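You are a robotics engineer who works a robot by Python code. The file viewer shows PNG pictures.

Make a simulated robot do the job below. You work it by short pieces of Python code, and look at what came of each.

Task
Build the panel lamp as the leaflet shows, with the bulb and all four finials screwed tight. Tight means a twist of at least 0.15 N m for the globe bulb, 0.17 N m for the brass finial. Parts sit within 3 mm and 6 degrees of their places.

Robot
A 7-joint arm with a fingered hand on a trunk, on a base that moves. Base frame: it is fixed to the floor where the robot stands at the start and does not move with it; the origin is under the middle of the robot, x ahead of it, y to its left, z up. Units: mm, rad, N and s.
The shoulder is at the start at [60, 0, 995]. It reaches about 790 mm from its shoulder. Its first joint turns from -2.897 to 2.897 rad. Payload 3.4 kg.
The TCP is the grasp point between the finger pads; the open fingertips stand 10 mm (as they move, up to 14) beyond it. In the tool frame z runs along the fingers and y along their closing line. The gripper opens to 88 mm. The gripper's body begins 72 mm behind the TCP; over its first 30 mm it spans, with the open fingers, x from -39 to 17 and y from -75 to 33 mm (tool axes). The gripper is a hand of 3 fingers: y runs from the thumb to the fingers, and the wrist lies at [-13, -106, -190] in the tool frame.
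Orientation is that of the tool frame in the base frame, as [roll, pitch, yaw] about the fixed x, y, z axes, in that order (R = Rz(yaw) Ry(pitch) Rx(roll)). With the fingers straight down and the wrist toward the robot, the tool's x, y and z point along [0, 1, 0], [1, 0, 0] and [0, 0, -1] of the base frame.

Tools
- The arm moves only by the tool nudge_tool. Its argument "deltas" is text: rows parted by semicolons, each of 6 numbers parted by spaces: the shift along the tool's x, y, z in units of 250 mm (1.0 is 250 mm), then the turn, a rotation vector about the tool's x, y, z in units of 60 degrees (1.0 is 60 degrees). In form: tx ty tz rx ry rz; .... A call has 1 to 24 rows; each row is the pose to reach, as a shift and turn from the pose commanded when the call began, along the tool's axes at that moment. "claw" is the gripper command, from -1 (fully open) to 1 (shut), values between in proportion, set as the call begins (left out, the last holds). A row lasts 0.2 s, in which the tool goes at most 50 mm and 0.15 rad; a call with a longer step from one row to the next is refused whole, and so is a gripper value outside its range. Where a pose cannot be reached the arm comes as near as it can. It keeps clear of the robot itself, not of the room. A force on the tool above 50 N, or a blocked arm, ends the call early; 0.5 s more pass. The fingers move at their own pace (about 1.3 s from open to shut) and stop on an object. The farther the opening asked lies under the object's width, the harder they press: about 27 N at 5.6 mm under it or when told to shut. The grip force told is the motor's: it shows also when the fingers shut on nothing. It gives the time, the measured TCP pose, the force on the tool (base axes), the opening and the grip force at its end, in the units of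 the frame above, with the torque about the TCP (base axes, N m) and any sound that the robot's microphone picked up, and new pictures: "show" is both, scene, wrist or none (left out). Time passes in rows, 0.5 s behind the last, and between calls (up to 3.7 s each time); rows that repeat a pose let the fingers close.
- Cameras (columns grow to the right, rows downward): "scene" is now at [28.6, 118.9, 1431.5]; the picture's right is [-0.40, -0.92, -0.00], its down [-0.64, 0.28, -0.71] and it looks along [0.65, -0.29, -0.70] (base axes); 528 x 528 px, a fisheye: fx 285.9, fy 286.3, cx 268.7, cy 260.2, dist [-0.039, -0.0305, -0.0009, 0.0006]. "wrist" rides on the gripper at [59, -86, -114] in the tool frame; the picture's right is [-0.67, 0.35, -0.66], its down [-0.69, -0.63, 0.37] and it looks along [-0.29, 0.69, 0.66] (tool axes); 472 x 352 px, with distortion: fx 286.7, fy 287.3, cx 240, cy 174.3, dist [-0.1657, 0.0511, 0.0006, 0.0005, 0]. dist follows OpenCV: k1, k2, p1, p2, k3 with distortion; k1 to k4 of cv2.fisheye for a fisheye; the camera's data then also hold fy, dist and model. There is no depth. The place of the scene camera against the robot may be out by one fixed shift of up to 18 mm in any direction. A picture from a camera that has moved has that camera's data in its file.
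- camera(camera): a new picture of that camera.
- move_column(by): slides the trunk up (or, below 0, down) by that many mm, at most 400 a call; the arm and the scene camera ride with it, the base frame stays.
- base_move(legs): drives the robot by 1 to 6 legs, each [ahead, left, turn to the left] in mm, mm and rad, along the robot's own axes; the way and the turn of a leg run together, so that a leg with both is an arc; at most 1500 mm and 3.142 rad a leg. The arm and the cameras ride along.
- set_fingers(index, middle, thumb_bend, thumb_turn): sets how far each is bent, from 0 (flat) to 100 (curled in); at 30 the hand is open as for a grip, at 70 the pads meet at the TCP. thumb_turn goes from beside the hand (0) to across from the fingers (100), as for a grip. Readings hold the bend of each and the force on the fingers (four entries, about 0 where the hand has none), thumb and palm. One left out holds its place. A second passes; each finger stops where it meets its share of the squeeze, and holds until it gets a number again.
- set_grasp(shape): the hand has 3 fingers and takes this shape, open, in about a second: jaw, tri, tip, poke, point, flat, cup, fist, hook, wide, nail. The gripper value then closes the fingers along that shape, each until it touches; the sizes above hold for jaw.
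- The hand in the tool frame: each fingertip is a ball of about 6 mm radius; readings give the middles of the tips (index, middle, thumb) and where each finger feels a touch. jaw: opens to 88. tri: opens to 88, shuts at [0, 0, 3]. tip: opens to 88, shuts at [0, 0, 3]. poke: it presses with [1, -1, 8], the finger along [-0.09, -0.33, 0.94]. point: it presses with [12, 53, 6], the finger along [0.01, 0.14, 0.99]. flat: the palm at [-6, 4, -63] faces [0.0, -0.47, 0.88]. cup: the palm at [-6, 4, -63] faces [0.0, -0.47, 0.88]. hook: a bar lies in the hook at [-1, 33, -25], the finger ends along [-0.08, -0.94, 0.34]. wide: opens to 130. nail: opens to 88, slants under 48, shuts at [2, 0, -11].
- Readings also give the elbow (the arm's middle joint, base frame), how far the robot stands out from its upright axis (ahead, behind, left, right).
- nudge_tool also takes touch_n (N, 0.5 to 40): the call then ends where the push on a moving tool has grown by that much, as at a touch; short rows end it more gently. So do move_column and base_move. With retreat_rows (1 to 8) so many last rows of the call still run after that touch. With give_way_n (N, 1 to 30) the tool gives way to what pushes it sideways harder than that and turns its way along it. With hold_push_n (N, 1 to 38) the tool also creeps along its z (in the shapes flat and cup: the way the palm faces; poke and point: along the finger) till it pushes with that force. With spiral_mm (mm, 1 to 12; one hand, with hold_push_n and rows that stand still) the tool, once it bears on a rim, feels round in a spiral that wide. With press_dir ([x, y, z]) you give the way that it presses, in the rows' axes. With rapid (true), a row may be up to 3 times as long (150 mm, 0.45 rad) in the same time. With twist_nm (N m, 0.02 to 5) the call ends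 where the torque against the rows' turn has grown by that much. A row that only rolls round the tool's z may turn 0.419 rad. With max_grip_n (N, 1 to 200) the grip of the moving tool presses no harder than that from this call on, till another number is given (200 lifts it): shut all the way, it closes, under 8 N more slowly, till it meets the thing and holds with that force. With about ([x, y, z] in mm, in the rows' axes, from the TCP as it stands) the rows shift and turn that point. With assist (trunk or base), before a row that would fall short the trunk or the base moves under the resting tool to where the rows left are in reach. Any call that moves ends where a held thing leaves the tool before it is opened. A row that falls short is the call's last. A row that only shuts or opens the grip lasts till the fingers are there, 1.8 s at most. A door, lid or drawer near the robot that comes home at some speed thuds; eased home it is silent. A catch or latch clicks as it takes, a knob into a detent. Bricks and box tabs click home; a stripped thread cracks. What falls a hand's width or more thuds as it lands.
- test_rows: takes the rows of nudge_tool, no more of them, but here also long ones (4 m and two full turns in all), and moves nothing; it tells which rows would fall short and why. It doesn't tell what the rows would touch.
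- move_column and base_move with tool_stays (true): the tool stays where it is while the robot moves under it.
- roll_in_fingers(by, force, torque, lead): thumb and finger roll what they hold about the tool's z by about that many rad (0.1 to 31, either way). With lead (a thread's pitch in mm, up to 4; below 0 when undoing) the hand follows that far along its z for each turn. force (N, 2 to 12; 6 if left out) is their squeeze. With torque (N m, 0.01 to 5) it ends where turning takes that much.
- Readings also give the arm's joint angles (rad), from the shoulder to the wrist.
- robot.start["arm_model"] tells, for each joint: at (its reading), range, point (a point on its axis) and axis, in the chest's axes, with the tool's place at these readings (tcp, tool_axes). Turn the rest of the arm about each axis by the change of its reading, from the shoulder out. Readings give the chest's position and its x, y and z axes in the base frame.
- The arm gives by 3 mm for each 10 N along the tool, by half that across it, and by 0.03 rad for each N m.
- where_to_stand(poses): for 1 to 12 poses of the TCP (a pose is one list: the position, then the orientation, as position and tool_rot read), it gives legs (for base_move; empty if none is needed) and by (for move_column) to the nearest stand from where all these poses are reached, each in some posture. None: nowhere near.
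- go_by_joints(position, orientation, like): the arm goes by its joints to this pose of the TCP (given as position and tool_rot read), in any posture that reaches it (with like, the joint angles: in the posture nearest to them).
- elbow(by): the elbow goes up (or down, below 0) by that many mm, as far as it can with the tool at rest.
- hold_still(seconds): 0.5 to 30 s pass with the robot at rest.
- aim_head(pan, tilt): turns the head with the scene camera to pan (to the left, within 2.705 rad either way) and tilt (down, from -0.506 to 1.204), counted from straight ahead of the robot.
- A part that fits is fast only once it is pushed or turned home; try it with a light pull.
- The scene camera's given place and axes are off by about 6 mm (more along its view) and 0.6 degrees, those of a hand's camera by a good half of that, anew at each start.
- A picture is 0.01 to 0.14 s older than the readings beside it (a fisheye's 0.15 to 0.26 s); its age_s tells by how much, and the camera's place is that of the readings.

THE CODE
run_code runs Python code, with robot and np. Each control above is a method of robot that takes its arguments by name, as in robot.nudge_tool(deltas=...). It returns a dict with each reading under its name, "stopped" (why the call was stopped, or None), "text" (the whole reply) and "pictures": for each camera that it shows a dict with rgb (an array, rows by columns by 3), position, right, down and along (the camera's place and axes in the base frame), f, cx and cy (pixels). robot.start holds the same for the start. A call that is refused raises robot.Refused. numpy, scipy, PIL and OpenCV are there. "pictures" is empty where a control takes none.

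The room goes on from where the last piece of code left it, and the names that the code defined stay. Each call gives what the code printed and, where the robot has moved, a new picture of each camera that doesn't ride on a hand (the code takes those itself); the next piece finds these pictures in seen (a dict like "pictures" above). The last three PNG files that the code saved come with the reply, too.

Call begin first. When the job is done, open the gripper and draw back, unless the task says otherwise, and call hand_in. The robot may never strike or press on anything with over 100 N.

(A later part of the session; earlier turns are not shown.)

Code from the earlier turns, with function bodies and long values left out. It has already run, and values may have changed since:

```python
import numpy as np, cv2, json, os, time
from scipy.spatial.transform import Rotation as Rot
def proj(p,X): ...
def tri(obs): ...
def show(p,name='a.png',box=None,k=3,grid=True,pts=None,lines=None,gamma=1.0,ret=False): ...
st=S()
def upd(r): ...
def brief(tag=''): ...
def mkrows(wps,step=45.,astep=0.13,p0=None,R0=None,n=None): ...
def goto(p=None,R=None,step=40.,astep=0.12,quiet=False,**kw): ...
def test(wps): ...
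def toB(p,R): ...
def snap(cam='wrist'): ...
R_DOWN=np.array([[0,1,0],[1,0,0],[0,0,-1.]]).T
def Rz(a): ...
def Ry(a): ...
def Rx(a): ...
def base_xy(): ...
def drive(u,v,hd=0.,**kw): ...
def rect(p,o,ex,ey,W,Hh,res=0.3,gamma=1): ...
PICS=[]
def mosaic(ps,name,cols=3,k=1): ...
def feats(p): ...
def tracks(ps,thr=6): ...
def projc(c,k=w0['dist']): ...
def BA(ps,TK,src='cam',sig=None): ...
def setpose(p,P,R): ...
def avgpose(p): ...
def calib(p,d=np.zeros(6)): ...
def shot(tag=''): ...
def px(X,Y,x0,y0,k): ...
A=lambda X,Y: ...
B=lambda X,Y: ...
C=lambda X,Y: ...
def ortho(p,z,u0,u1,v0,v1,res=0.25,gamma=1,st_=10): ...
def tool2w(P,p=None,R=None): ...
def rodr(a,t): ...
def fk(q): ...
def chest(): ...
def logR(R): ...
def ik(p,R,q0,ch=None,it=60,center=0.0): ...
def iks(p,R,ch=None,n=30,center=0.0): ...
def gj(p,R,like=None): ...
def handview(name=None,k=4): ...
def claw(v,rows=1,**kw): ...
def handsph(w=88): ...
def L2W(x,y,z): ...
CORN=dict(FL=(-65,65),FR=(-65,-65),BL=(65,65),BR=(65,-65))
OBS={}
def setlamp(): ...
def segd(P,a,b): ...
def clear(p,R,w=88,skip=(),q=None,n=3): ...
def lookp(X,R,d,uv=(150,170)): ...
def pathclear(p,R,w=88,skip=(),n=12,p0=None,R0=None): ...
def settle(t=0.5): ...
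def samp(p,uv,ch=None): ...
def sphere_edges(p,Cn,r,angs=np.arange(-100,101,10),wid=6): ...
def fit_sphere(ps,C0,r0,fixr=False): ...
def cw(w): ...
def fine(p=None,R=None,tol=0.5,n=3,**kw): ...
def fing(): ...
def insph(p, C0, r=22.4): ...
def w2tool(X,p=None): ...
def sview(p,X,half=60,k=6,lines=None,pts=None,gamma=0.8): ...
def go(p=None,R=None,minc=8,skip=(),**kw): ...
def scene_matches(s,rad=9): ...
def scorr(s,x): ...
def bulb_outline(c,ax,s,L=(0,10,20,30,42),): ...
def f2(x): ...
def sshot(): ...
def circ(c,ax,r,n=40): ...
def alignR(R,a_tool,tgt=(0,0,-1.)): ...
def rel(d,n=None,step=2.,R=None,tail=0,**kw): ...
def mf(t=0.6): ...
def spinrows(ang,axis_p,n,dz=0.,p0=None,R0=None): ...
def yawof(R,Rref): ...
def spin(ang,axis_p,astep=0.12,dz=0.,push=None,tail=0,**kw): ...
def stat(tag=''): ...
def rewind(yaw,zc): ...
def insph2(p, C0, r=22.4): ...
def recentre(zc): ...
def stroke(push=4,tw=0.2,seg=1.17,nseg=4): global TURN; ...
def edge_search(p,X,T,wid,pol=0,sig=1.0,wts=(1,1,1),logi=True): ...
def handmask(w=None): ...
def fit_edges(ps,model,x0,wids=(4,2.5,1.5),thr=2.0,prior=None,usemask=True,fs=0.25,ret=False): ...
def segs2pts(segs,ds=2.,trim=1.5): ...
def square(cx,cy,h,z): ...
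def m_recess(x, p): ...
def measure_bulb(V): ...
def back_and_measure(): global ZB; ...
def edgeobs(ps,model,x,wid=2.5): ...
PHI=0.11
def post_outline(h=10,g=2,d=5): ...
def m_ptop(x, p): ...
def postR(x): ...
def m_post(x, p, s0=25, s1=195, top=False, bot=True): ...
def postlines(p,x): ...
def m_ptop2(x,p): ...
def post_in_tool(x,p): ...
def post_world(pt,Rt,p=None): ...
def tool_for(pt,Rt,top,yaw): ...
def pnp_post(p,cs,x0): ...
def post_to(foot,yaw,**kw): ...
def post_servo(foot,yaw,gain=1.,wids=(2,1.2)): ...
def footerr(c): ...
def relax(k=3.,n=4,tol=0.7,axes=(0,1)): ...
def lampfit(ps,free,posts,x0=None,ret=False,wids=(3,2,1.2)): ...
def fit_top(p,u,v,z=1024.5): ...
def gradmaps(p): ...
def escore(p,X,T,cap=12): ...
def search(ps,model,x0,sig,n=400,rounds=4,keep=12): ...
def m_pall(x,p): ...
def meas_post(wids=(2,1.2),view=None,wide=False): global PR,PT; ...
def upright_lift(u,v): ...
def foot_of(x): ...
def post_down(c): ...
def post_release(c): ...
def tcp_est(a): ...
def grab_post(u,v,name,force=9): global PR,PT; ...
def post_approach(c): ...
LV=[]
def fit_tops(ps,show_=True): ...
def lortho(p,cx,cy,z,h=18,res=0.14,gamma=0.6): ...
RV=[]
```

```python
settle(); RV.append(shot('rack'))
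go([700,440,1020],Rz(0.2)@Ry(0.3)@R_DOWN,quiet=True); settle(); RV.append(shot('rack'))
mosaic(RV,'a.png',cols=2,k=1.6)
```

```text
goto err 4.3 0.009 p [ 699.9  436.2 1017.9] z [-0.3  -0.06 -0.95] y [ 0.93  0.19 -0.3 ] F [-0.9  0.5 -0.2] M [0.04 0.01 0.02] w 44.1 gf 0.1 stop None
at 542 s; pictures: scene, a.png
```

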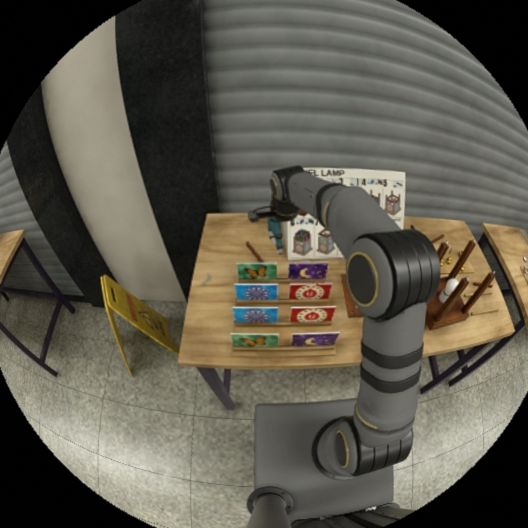

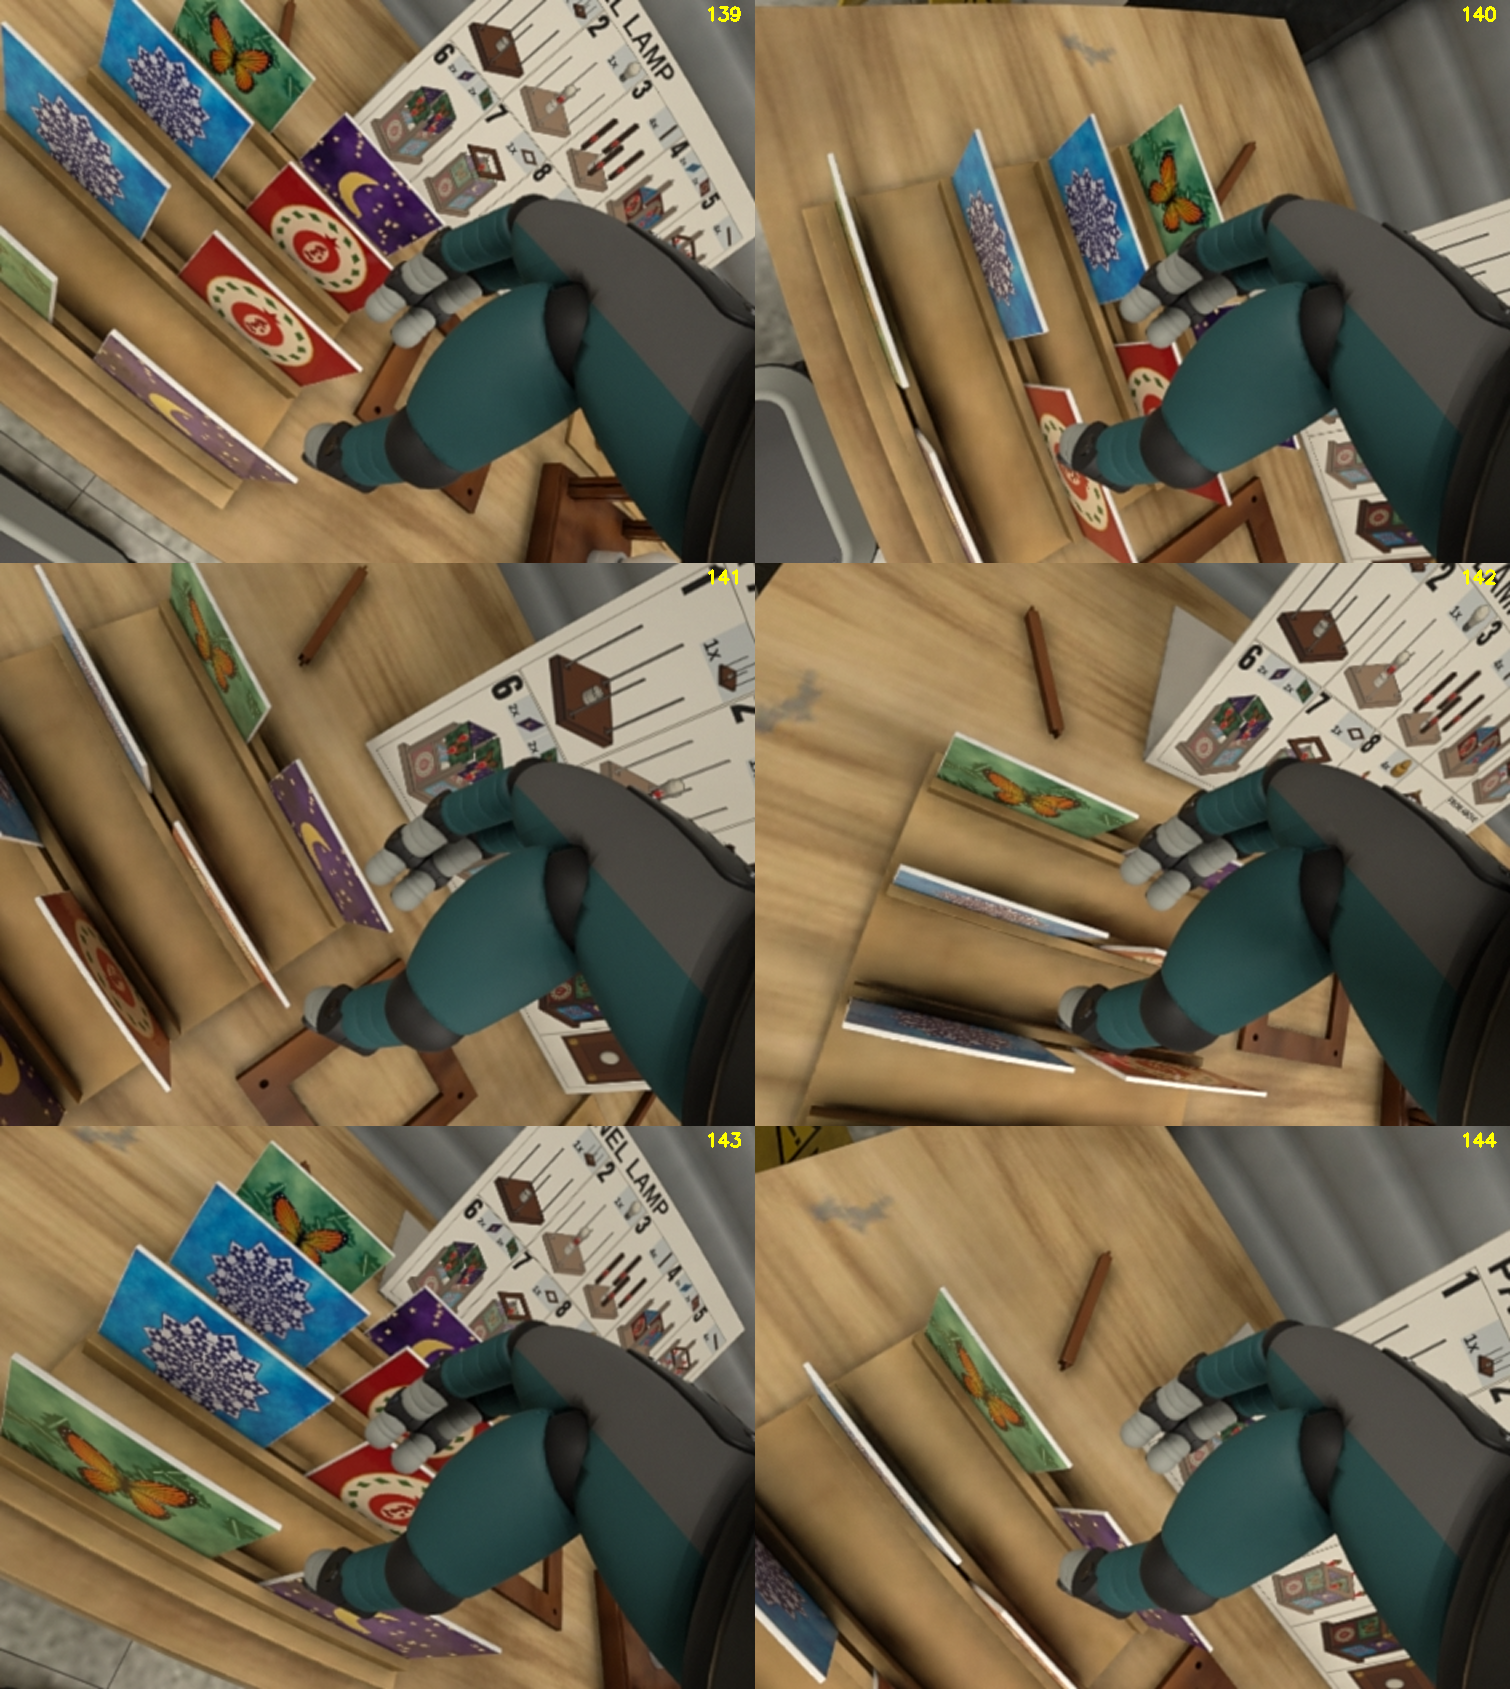

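```python
def O(i,X,Y): return (PICS[i],px(X,Y,0,0,1.6))
PC=dict(
b1=([O(139,3,28),O(140,222,131),O(142,90,461),O(143,137,120)],[O(139,168,186),O(140,290,332),O(142,318,507),O(143,333,274)]),
g3=([O(140,426,106),O(142,202,172),O(143,272,16),O(144,188,162)],[O(139,314,78),O(141,268,146),O(142,383,254),O(143,393,134),O(144,315,340)]),
g0=([O(140,76,154),O(143,14,230)],[O(139,56,280),O(140,150,386),O(143,280,402)]),
b2=([O(140,337,115),O(142,145,304),O(143,218,58),O(144,52,238)],[O(139,250,123),O(142,353,373),O(143,367,188),O(144,205,436)]),
r1=([O(139,215,232),O(141,38,336),O(142,373,515)],[O(139,360,371),O(141,168,527),O(142,511,532)]),
r2=([O(139,293,162),O(141,176,260),O(143,411,221)],[O(141,288,443),O(140,474,504)]),
p3=([O(139,346,114),O(141,298,197),O(143,425,163)],[O(141,391,368),O(144,456,523)]),
p0=([O(139,113,331),O(140,175,447)],[O(139,296,481),O(143,500,525)]))
PAN={}
for k,(a,b) in PC.items():
    A_,ea=tri(a);B_,eb=tri(b); PAN[k]=(A_+B_)/2; print(k,A_,B_,'W %.1f'%np.linalg.norm(A_-B_),PAN[k],np.abs(ea).max(),np.abs(eb).max())
mosaic([rect(PICS[143],[PAN['b1'][0]-1.5,PAN['b1'][1]+70,925],[0,-1,0],[0,0,-1],140,110,0.22),rect(PICS[139],[PAN['r1'][0]-1.5,PAN['r1'][1]+70,925],[0,-1,0],[0,0,-1],140,110,0.22),
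        rect(PICS[141],[PAN['r1'][0]+1.5,PAN['r1'][1]-70,925],[0,1,0],[0,0,-1],140,110,0.22,0.6),rect(PICS[141],[PAN['p0'][0]+1.5,PAN['p0'][1]-70,925],[0,1,0],[0,0,-1],140,110,0.22,0.6),
        rect(PICS[139],[PAN['p3'][0]-1.5,PAN['p3'][1]+70,925],[0,-1,0],[0,0,-1],140,110,0.22),rect(PICS[139],[PAN['g3'][0]-1.5,PAN['g3'][1]+70,925],[0,-1,0],[0,0,-1],140,110,0.22)],'a.png',cols=2)
```

```text
b1 [577.12 549.09 916.94] [576.87 433.39 918.35] W 115.7 [576.99 491.24 917.65] 2.6 1.2
g3 [727.76 548.7  917.93] [727.35 433.19 917.17] W 115.5 [727.56 490.94 917.55] 1.3 1.5
g0 [503.57 550.29 914.96] [502.6  433.12 917.54] W 117.2 [503.09 491.71 916.25] 1.2 0.8
b2 [652.96 549.21 916.86] [652.33 433.83 917.52] W 115.4 [652.64 491.52 917.19] 1.0 1.9
r1 [577.25 399.1  918.57] [576.71 283.18 917.73] W 115.9 [576.98 341.14 918.15] 1.0 0.8
r2 [652.02 399.04 920.75] [652.53 283.18 917.6 ] W 115.9 [652.27 341.11 919.17] 0.6 0.2
p3 [728.09 399.23 916.67] [728.11 283.48 917.6 ] W 115.8 [728.1  341.36 917.13] 0.7 0.3
p0 [503.52 400.27 912.21] [502.09 283.85 918.17] W 116.6 [502.81 342.06 915.19] 0.2 0.4
at 542 s; pictures: a.png
```

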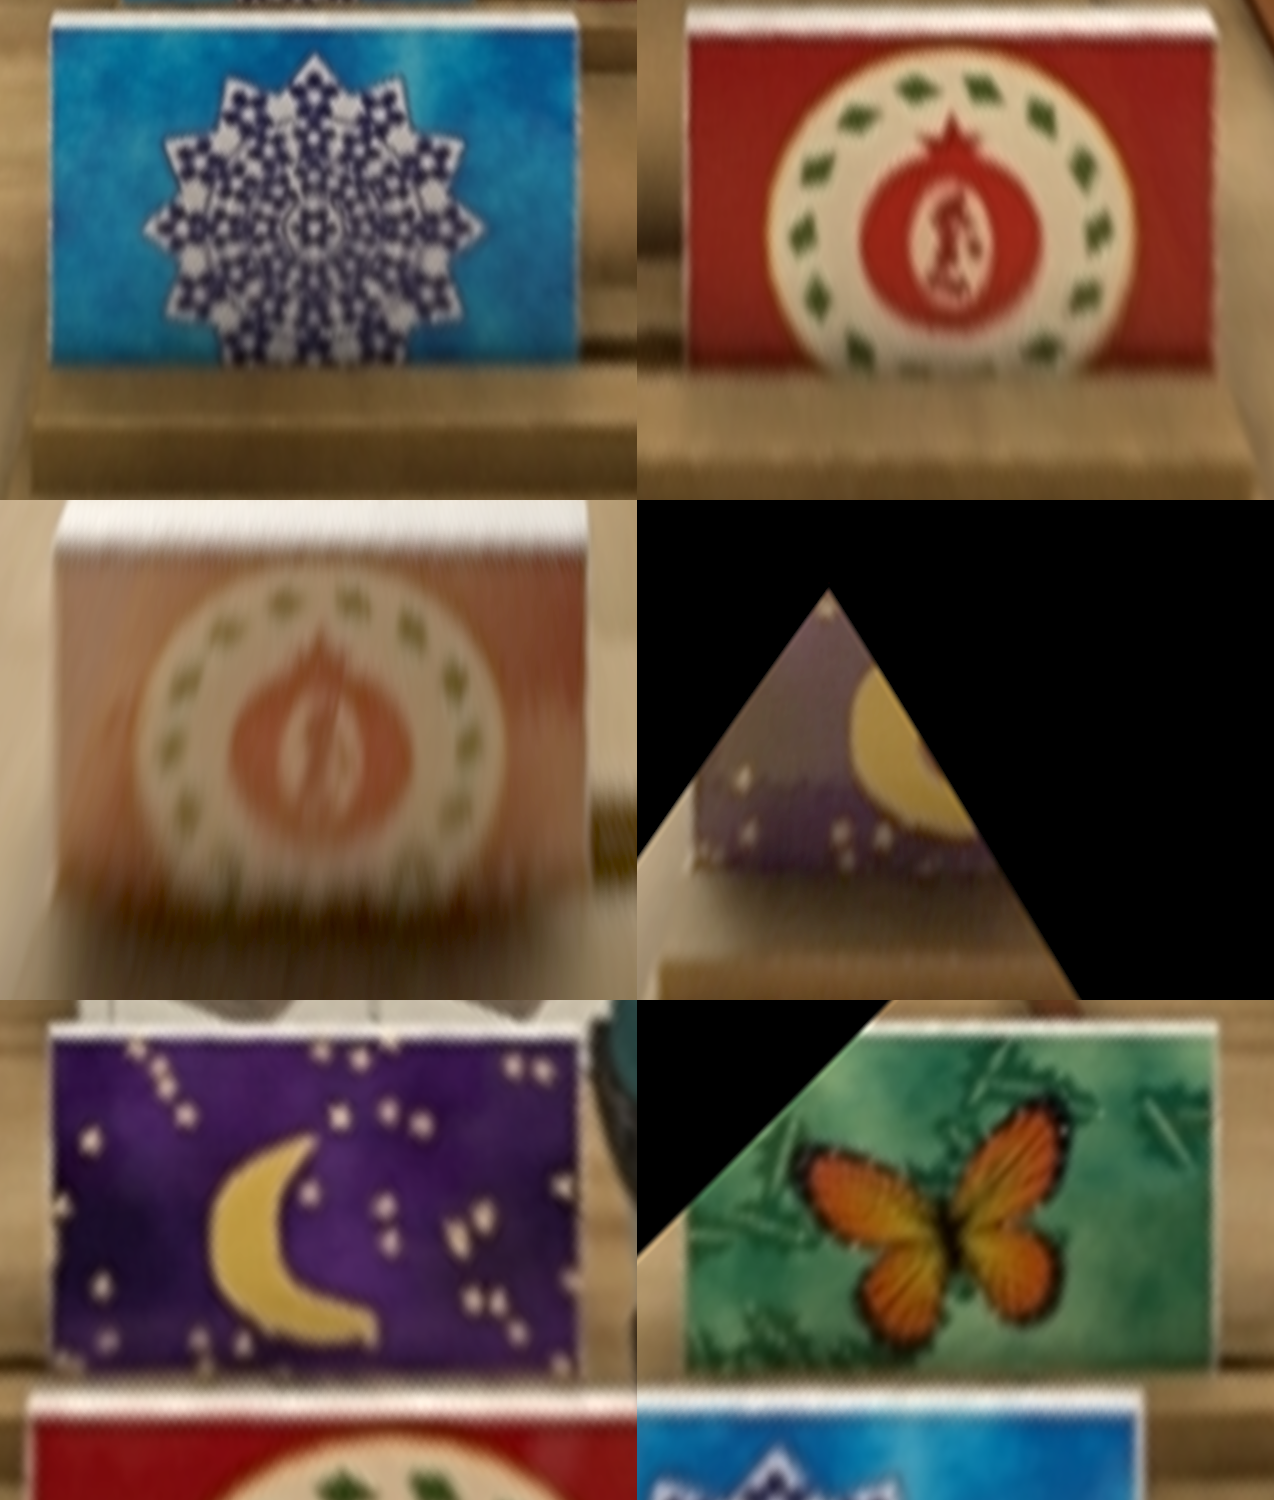

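```python
PW,PH,PTH=116.6,90.5,3.0
def panR(x):  # x: top-edge centre(3), yaw of the normal, lean (about width axis), roll (in plane). local axes: x normal, y width, z up
    return np.array(x[:3]),Rz(x[3])@Ry(x[4])@Rx(x[5])
def pan_pts(side,W,Hh,T=PTH,zmin=None,gap=0):
    s=side*T/2; zl=-Hh if zmin is None else zmin
    segs=[((s,-W/2,0),(s,W/2,0)),((-s,-W/2,0),(-s,W/2,0)),((s,W/2,0),(s,W/2,zl)),((s,-W/2,0),(s,-W/2,zl))]
    if zmin is None: segs.append(((s,-W/2,-Hh),(s,W/2,-Hh)))
    return segs2pts(segs,2.,2.)
def m_rackpan(x,p):
    c,R=panR(np.r_[x[:3],x[3],x[4],0]); side=np.sign((p['position']-PAN[KEY])[0])
    X,T=pan_pts(side,116.6,PH,3,zmin=-60); X=X*[x[6]/3,x[5]/116.6,1]; return X@R.T+c,T@R.T
np.set_printoptions(precision=3)
for KEY,ids in (('b1',(139,140,143)),('b2',(139,140,143)),('g3',(139,140,141,142,143,144)),('r1',(139,141)),('p3',(139,141))):
    print(KEY,fit_edges([PICS[i] for i in ids],m_rackpan,np.r_[PAN[KEY],0,0,116.6,3],wids=(2,1.2,1.0)))
np.set_printoptions(precision=2)
for k in PAN:
    PAN[k]=np.array([502.4+75.1*int(k[1]),491.3 if k[0] in 'gb' else 341.2,917.8])
    OBS[k]=(PAN[k]+[0,-56,-3],PAN[k]+[0,56,-3],3)
go([580,340,1030],R_DOWN,quiet=True)
drive(100,330)
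claw(cw(24))
go(PAN['r1']+[2,1,25],R_DOWN); settle(); a=shot('pan'); show(a,'a.png',k=2.5); print(st.q)
```

```text
b1 (array([577.271, 491.294, 918.571,  -0.   ,  -0.035, 117.109,   3.24 ]), (440, 0.21))
b2 (array([651.589, 492.308, 918.989,   0.001,  -0.033, 114.667,   3.889]), (413, 0.18))
g3 (array([727.384, 490.611, 917.744,   0.003,  -0.027, 116.735,   3.102]), (712, 0.25))
r1 (array([577.348, 341.931, 917.305,  -0.001,  -0.005, 115.339,   3.271]), (287, 0.11))
p3 (array([727.973, 372.997, 916.404,   0.002,   0.152,  53.106,   3.602]), (226, 0.06))
base [101.73 334.91   0.  ] None
goto err 0.7 0.001 p [579.  341.9 942.5] z [ 0. -0. -1.] y [1. 0. 0.] F [-0.9 -0.3  0.3] M [-0.01  0.02  0.  ] w 24.2 gf 0.1 stop None
[ 0.1   0.22  0.09  2.25 -0.2   0.03  0.18]
at 548 s; pictures: scene, a.png
```

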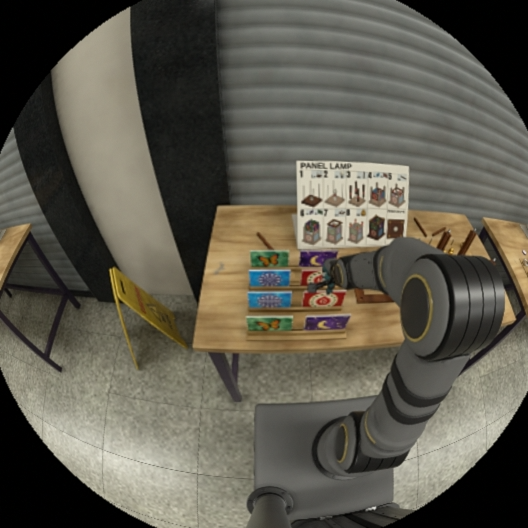

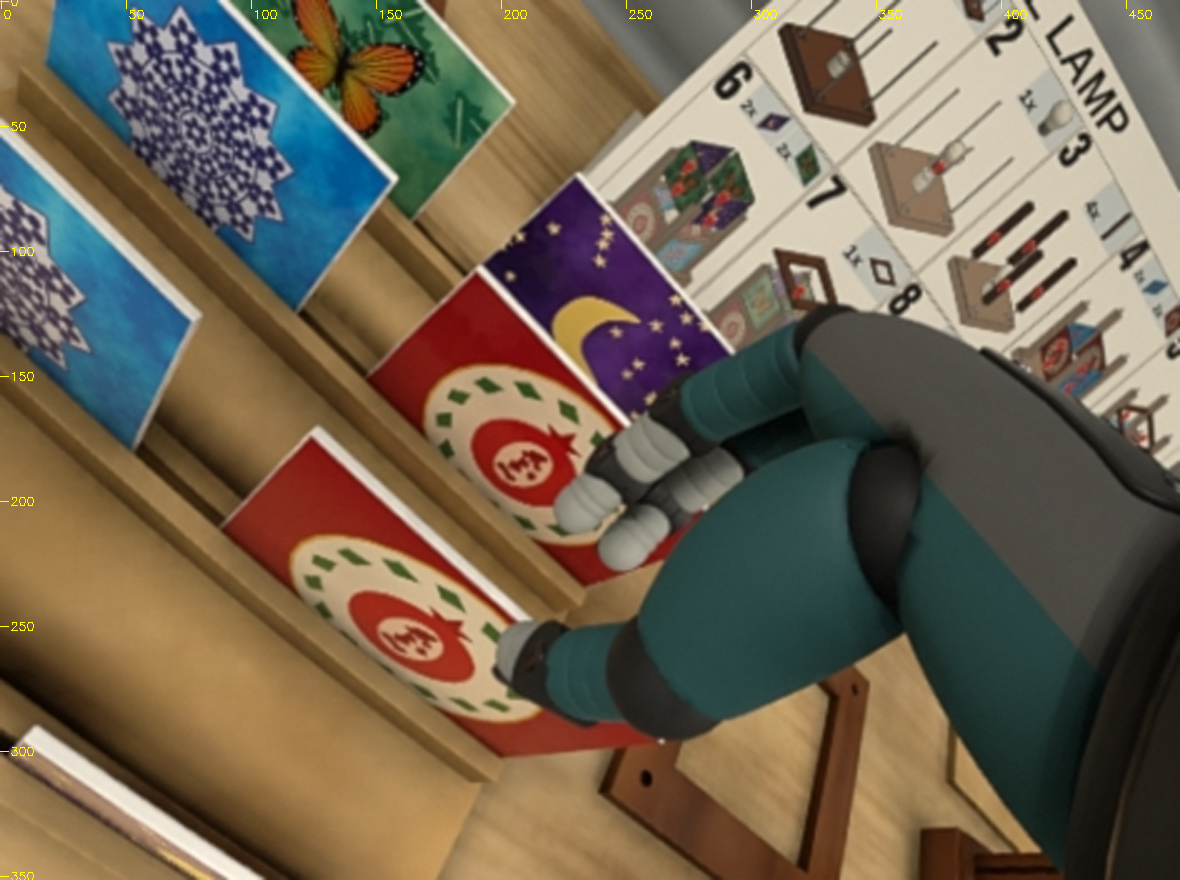

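```python
rel([0,0,30],step=15)
upd(robot.move_column(by=-110,tool_stays=True)); brief(); print(st.q,chest())
def hull_ok(p,uv):
    return cv2.pointPolygonTest(HPOLY,(float(uv[0]),float(uv[1])),False)<0
HPOLY=np.array([(205,200),(235,170),(300,125),(330,115),(400,130),(472,185),(472,352),(415,352),(360,270),(300,292),(262,292),(225,280),(198,265),(196,240)],np.int32)
HM=np.full((352,472),255,np.uint8); cv2.fillPoly(HM,[HPOLY],0); HM_closed=HM.copy()
_pc={}
def m_pan(x,p,zmin=None):
    k=(PW,PH,zmin)
    if k not in _pc: _pc[k]=pan_pts(-1,PW,PH,zmin=zmin)
    c,R=panR(x); X,T=_pc[k]; return X@R.T+c,T@R.T
def pan_world(p=None):
    tp,tR=(st.p,st.R) if p is None else (p['tp'],p['tR'])
    e=Rot.from_matrix(tR@QR_).as_euler('ZYX'); return np.r_[tp+tR@QT,e]
def panlines(p,x):
    c,R=panR(x); return [proj(p,np.array([(s,-PW/2,0),(s,PW/2,0),(s,PW/2,-PH),(s,-PW/2,-PH),(s,-PW/2,0)])@R.T+c) for s in (-1.5,)]
def pan_corners(x):
    c,R=panR(x); return np.array([(0,PW/2,-PH),(0,-PW/2,-PH)])@R.T+c
def meas_pan(view=None,zmin=None,p=None,wide=False,quiet=False,minn=None):
    global QT,QR_
    p=shot('pan held') if p is None else p; x0=pan_world(p); mod=lambda x,p:m_pan(x,p,zmin)
    minn=minn or (150 if zmin is None else 85)
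    x,info,E=fit_edges([p],mod,x0,wids=(3,2,1.2),prior=[5,5,3,.1,.1,.1],ret=True)
    if wide or info[0]<minn or info[1]>0.2:
        y,s=search([p],mod,x0,[2.5,2,1.5,0.06,0.06,0.03],n=1200)
        x,info,E=fit_edges([p],mod,y,wids=(2,1.5,1.2),prior=[5,5,3,.1,.1,.1],ret=True)
    good=info[0]>=minn and info[1]<0.22
    if view or not good: show(p,view or 'a.png',box=(50,100,330,352),k=4.5,gamma=0.7,pts=E[0][1][E[0][3]],lines=panlines(p,x))
    if not good: raise RuntimeError('panel fit lost %s'%(info,))
    c,R=panR(x); QT=w2tool(c,p); QR_=p['tR'].T@R
    if not quiet: print('top',c,'yaw %.3f lean %.3f roll %.3f'%tuple(x[3:]),'| tool',QT,w2tool(pan_corners(x),p).ravel(),info)
    return p,x
def grab_pan(k,force=10,depth=7):
    global QT,QR_
    P=PAN[k]; go(P+[2,1,25],R_DOWN,quiet=True)
    go(P+[2,1,-depth],R_DOWN,skip=[k],step=8,touch_n=4,quiet=True,minc=4); fine(P+[2,1,-depth],R_DOWN,tol=1.1,n=2)
    claw(1,rows=6,max_grip_n=force); fing(); brief(); del OBS[k]
    QT,QR_=w2tool(P),st.R.T
    return meas_pan(view='a.png',zmin=-66)
p,x=grab_pan('r1')
```

```text
p [578.5 341.6 972. ] z [ 0. -0. -1.] y [1. 0. 0.] F [-1.5  0.2 -0.3] M [ 0.   -0.01  0.02] w 24.2 gf 0.1 stop None
[ 0.32 -0.08  0.28  2.07  0.07  0.5  -0.07] (array([100.5 , 333.97, 996.5 ]), 0.0040000000000000036)
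w 0.3 gf 9.8 tips [[6.4, 3.3, 2.5], [-9.0, 3.9, 3.0], [1.5, -7.0, 2.0]] ff [7.1, 2.5, 0.1, 0.0, 9.4, 0.0] bend [70.0, 71.0, 69.0, 100.0]
 p [579.4 341.5 910.9] z [-0.01  0.   -1.  ] y [ 1.    0.   -0.01] F [2.  0.2 0. ] M [ 0.02 -0.01 -0.01] w 0.3 gf 9.8 stop None
top [577.91 340.91 919.2 ] yaw 0.020 lean 0.002 roll -0.012 | tool [-0.54 -1.55 -8.3 ] [ 56.32  -2.11  83.11 -60.25  -0.06  81.27] (103, 0.08)
at 557 s; pictures: scene, a.png
```

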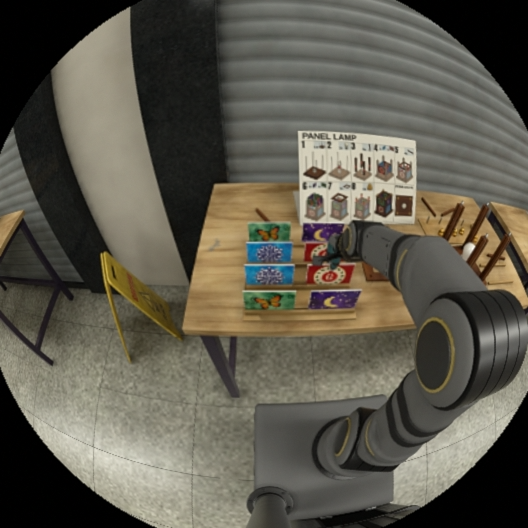

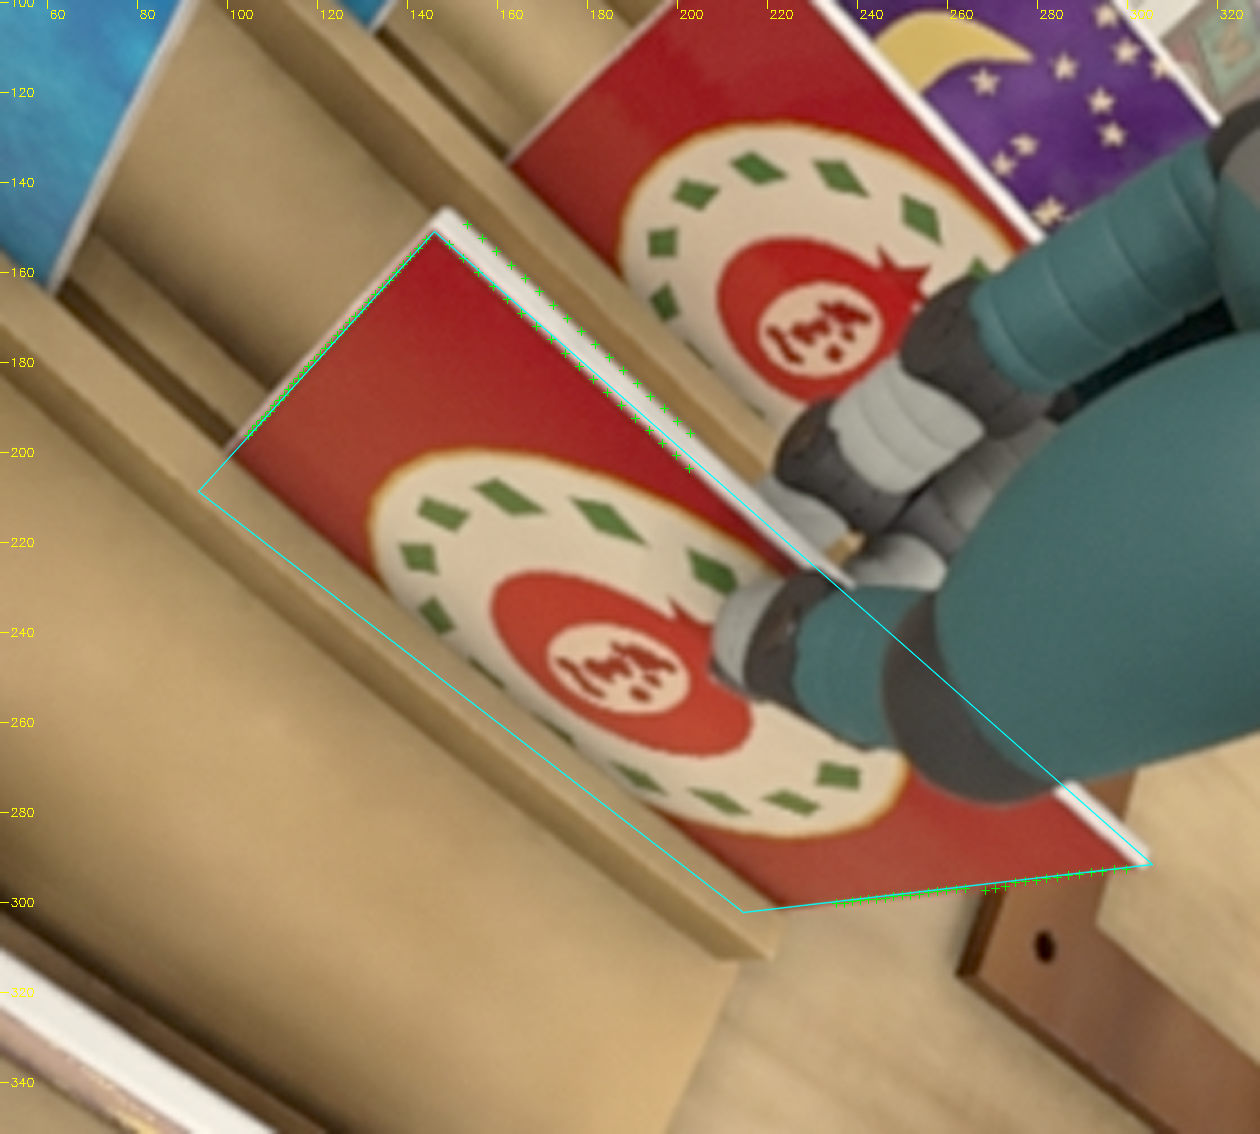

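```python
HPOLY=np.array([(208,202),(235,170),(300,125),(330,115),(400,130),(472,185),(472,352),(415,352),(360,262),(300,276),(282,280),(262,283),(225,272),(200,258),(198,238)],np.int32)
HM=np.full((352,472),255,np.uint8); cv2.fillPoly(HM,[HPOLY],0)
r=rel([0,0,24],step=3,touch_n=5); brief(); fing()
r=rel([0,0,96],step=12); fing()
p,x=meas_pan(view='a.png')
def m_pan2(x,p):
    c,R=panR(x); X,T=pan_pts(-1,PW,PH); return (X*[x[7]/3,1,x[6]/PH])@R.T+c,T@R.T
np.set_printoptions(precision=3); print(fit_edges([p],m_pan2,np.r_[x,PH,3],wids=(2.5,1.5,1.2))); np.set_printoptions(precision=2)
```

```text
p [578.9 342.4 934.8] z [-0.01  0.01 -1.  ] y [ 1.    0.   -0.01] F [ 1.6  0.1 -0.6] M [ 0.   -0.01  0.  ] w 0.0 gf 10.0 stop None
w 0.0 gf 10.0 tips [[6.7, 2.4, 3.7], [-9.2, 5.3, 3.0], [1.1, -7.3, 3.3]] ff [6.5, 2.6, 0.0, 0.0, 9.2, 0.0] bend [70.0, 70.0, 70.0, 100.0]
w 0.0 gf 10.2 tips [[5.7, 3.8, 3.0], [-8.6, 4.2, 2.3], [1.1, -7.3, 3.3]] ff [6.8, 2.6, 0.1, 0.1, 9.5, 0.1] bend [70.0, 71.0, 70.0, 100.0]
top [ 578.4   341.92 1036.83] yaw 0.003 lean 0.059 roll -0.018 | tool [-0.37 -0.69 -5.12] [ 55.86  -5.56  86.55 -60.71  -5.32  83.91] (188, 0.09)
(array([ 579.09 ,  341.89 , 1036.266,    0.003,    0.067,   -0.017,   89.247,    3.707]), (191, 0.08))
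at 562 s; pictures: scene, a.png
```

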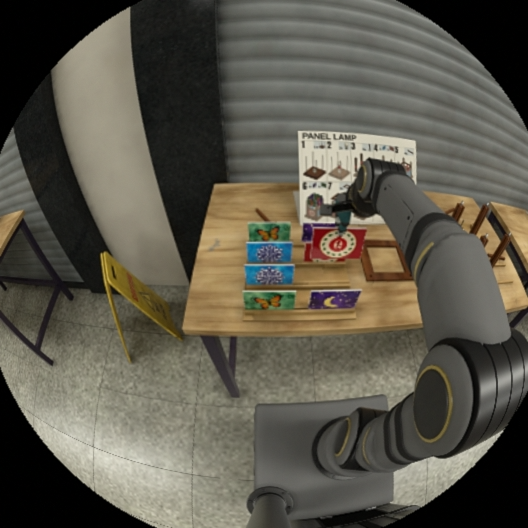

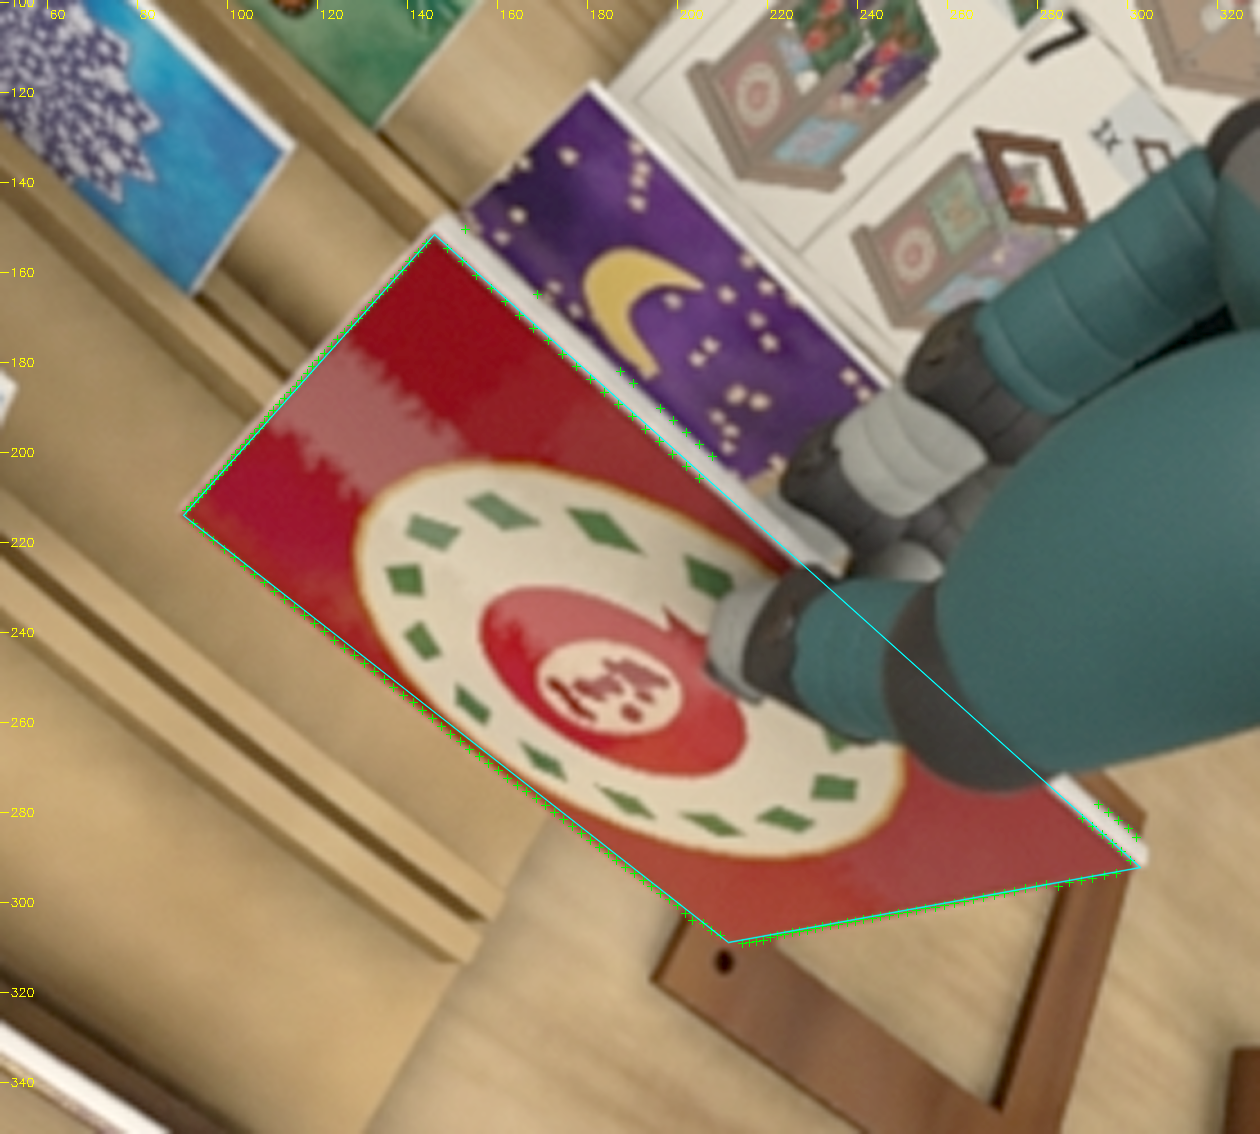

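```python
PW,PH=115.2,89.2
def pan_pts(side,W,Hh,T=3.4,zmin=None,gap=0):
    s=side*T/2; zl=-Hh if zmin is None else zmin
    segs=[((s,-W/2,0),(s,W/2,0)),((-s,-W/2,0.4),(-s,W/2,0.4)),((s,W/2,0),(s,W/2,zl)),((s,-W/2,0),(s,-W/2,zl))]
    if zmin is None: segs.append(((s,-W/2,-Hh),(s,W/2,-Hh)))
    return segs2pts(segs,2.,2.)
_pc={}
meas_pan()
SIDE=dict(B=('BL','BR',0.),F=('FL','FR',0.),L=('FL','BL',np.pi/2),R=('BR','FR',-np.pi/2),R2=('FR','BR',np.pi/2),L2=('BL','FL',-np.pi/2))
def side_pose(s):
    a,b,y=SIDE[s]; return (L2W(*CORN[a],0)+L2W(*CORN[b],0))/2,PHI+y
def pan_tool(bottom,yaw):
    R=Rz(yaw)@QR_.T; return np.array(bottom,float)+[0,0,PH]-R@QT,R
def pan_to(bottom,yaw,**kw): return go(*pan_tool(bottom,yaw),**kw)
pan_to([600,300,1090],0,step=25,quiet=True); meas_pan()
drive(150,-100)
c,y=side_pose('B')
pan_to(c+[0,0,1090],y,step=25,quiet=True); meas_pan()
pan_to(c+[0,0,1069],y,step=25,quiet=True); settle(); print(st.q)
p,x=meas_pan(view='a.png')
```

```text
top [ 577.69  342.6  1037.93] yaw 0.003 lean 0.060 roll -0.018 | tool [ 0.32 -1.41 -6.22] [ 55.89  -6.26  84.13 -59.28  -6.07  81.53] (193, 0.1)
top [ 601.6   299.85 1178.05] yaw -0.006 lean 0.007 roll -0.003 | tool [ 0.76 -1.32 -6.32] [ 56.19  -6.97  84.07 -58.98  -6.67  81.3 ] (188, 0.1)
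base [ 151.63 -102.66    0.01] None
top [ 687.74 -111.68 1177.95] yaw 0.211 lean 0.022 roll 0.003 | tool [ 0.35  0.02 -6.56] [ 55.21 -13.4   83.35 -59.34  -1.43  81.25] (181, 0.1)
[ 0.28  0.09  0.2   1.33  0.07  1.   -0.1 ]
top [ 688.21 -110.42 1159.08] yaw 0.092 lean 0.007 roll -0.006 | tool [ 0.6  -0.38 -6.82] [ 55.1  -13.06  83.42 -59.67  -3.46  80.54] (182, 0.11)
at 568 s; pictures: scene, a.png
```

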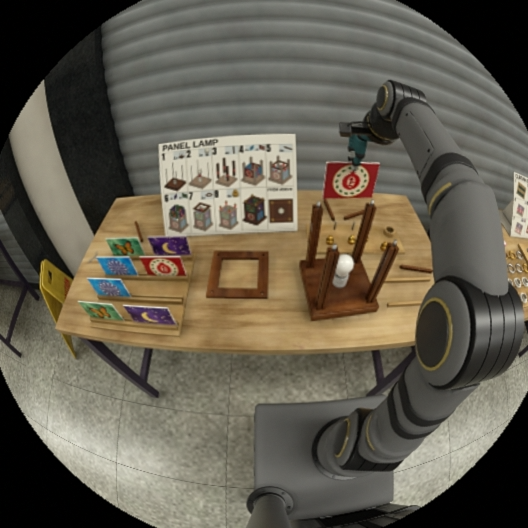

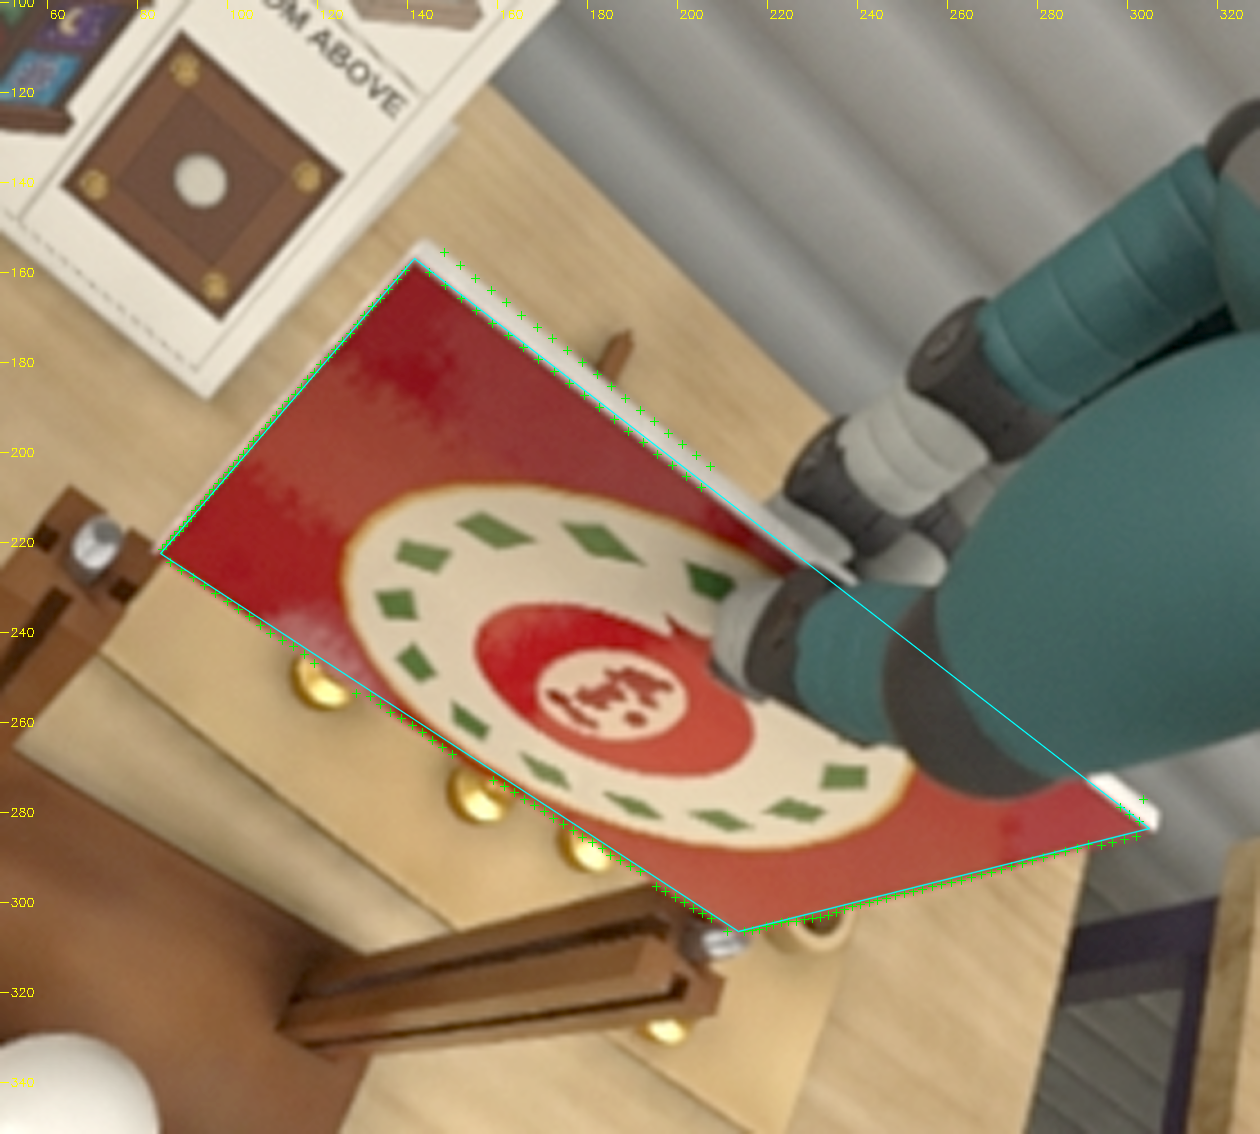

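```python
ZTOP=1044.5
def occluded(p,uv,polys):
    o=np.zeros(len(uv),bool)
    for poly,m in polys:
        poly=np.array(poly,np.float32)
        o|=np.array([cv2.pointPolygonTest(poly,(float(a),float(b)),True)>-m for a,b in uv])
    return o
def hull(p,X): return cv2.convexHull(proj(p,X).astype(np.float32)).reshape(-1,2)
def post_pts(p,k,polys=(),depth=50):
    c=L2W(*CORN[k],ZTOP); X,T=m_ptop(np.r_[0,0,0,0,10,2,4.5],p); X=np.r_[X,X];T=np.r_[T,T]
    cc=Rz(-PHI)@(p['position']-c); L=[]
    sx,sy=np.sign(cc[:2])
    if abs(cc[0])>14: L+=[(10*sx,2),(10*sx,-2),(10*sx,-10*sy)]
    if abs(cc[1])>14: L+=[(2,10*sy),(-2,10*sy),(-10*sx,10*sy)]
    V=np.array([(a,b,-s) for a,b in L for s in np.arange(3,depth,4.)]).reshape(-1,3)
    X=np.r_[X,V];T=np.r_[T,np.tile([0,0,1.],(len(V),1))]
    rod=hull(p,np.r_[circ(c,[0,0,1],3),circ(c+[0,0,14],[0,0,1],3)])
    keep=~occluded(p,proj(p,X@Rz(PHI).T+c),list(polys)+[(rod,1.2)])
    return X[keep],T[keep]
def fit_post(p,k,polys=(),depth=50):
    X,T=post_pts(p,k,polys,depth); c=L2W(*CORN[k],ZTOP)
    mod=lambda x,p:(X@Rz(x[2]).T+[x[0],x[1],ZTOP],T@Rz(x[2]).T)
    x0=np.r_[c[:2],PHI]
    g=[(escore(p,*mod(x0+[a,b,0],p)),a,b) for a in np.arange(-3,3.1,.75) for b in np.arange(-3,3.1,.75)]; _,a,b=max(g)
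    x,info,E=fit_edges([p],mod,x0+[a,b,0],wids=(1.8,1.2),prior=[3,3,.03],ret=True,thr=1.5)
    return x,info,E[0][1][E[0][3]]
def pan_poly(p,x):
    c,R=panR(x); return hull(p,np.array([(s,w,z) for s in(-1.7,1.7) for w in np.linspace(-58,58,9) for z in (0.4,-PH-0.4)])@R.T+c)
def groove_err(s,p,corners,polys,view=None,lines=[]):
    ka,kb,y=SIDE[s]; Rs=Rz(PHI+y); n,w=Rs[:,0],Rs[:,1]; out=[];pts=[];infos=[]
    for k,sg,C_ in ((ka,1,corners[0]),(kb,-1,corners[1])):
        x,info,uv=fit_post(p,k,polys); pts.append(uv); infos.append(info)
        g=np.r_[x[:2],ZTOP]-sg*8*(Rz(x[2]-PHI)@w)
        out.append([(C_-g)@n,(C_-g)@w,C_[2]-ZTOP]); lines=lines+[proj(p,np.r_[post_outline(10,2,4.5),post_outline(10,2,4.5)[:1]]@Rz(x[2]).T+[x[0],x[1],ZTOP])]
        infos.append((x[:2]-L2W(*CORN[k],0)[:2]).round(1))
    if view: show(p,view,box=(20,130,330,352),k=4.5,gamma=0.6,pts=np.concatenate(pts),lines=lines)
    out=np.array(out); print('  normal %.2f %.2f along %.2f height %.1f %.1f'%(out[0,0],out[1,0],out[:,1].mean(),out[0,2],out[1,2]),infos)
    return out
def pan_err(s,view=None):
    p,x=meas_pan(); return groove_err(s,p,pan_corners(x),[(pan_poly(p,x),2)],view,panlines(p,x)),x
def pan_fix(s,e,x,h,g=1.,ang=0.,**kw):
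    Rs=Rz(PHI+SIDE[s][2]); n,w=Rs[:,0],Rs[:,1]; b=pan_corners(x).mean(0)
    dyaw=(e[0,0]-e[1,0])/PW*g
    dR=Rz(dyaw)@rodr(w,-x[4]*ang)@rodr(n,-x[5]*ang)
    bn=b-n*e[:,0].mean()*g-w*e[:,1].mean()*g+[0,0,h-e[:,2].mean()]
    return rel(bn+dR@(st.p-b)-st.p,R=dR@st.R,step=3,tail=1,**kw)
e,x=pan_err('B','a.png')
pan_fix('B',e,x,16,1,1); e,x=pan_err('B')
pan_fix('B',e,x,6,1,0.5); e,x=pan_err('B')
pan_fix('B',e,x,3,0.8,0); e,x=pan_err('B','b.png')
```

```text
top [ 688.24 -110.43 1159.03] yaw 0.092 lean 0.008 roll -0.006 | tool [ 0.6  -0.35 -6.77] [ 55.09 -13.04  83.47 -59.67  -3.47  80.59] (181, 0.11)
  normal -0.46 -2.11 along -0.40 height 25.0 25.7 [(119, 0.17), array([ 0.5, -0.4]), (119, 0.23), array([ 0.1, -0.2])]
top [ 689.05 -110.61 1149.97] yaw 0.104 lean 0.002 roll -0.005 | tool [ 0.28 -0.89 -7.28] [ 54.88 -13.93  82.85 -59.88  -4.21  80.16] (179, 0.1)
  normal 0.58 0.28 along -0.57 height 16.0 16.6 [(117, 0.15), array([ 0.1, -0.7]), (115, 0.19), array([-0.2, -0.1])]
Traceback (most recent call last):
  File "code79", line 50, in <module>
    pan_fix('B',e,x,6,1,0.5); e,x=pan_err('B')
                                  ~~~~~~~^^^^^
  File "code79", line 41, in pan_err
    p,x=meas_pan(); return groove_err(s,p,pan_corners(x),[(pan_poly(p,x),2)],view,panlines(p,x)),x
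        ~~~~~~~~^^
  File "code76", line 30, in meas_pan
    if not good: raise RuntimeError('panel fit lost %s'%(info,))
                 ^^^^^^^^^^^^^^^^^^^^^^^^^^^^^^^^^^^^^^^^^^^^^^^
RuntimeError: panel fit lost (107, 0.19)
at 571 s; pictures: scene, a.png
```

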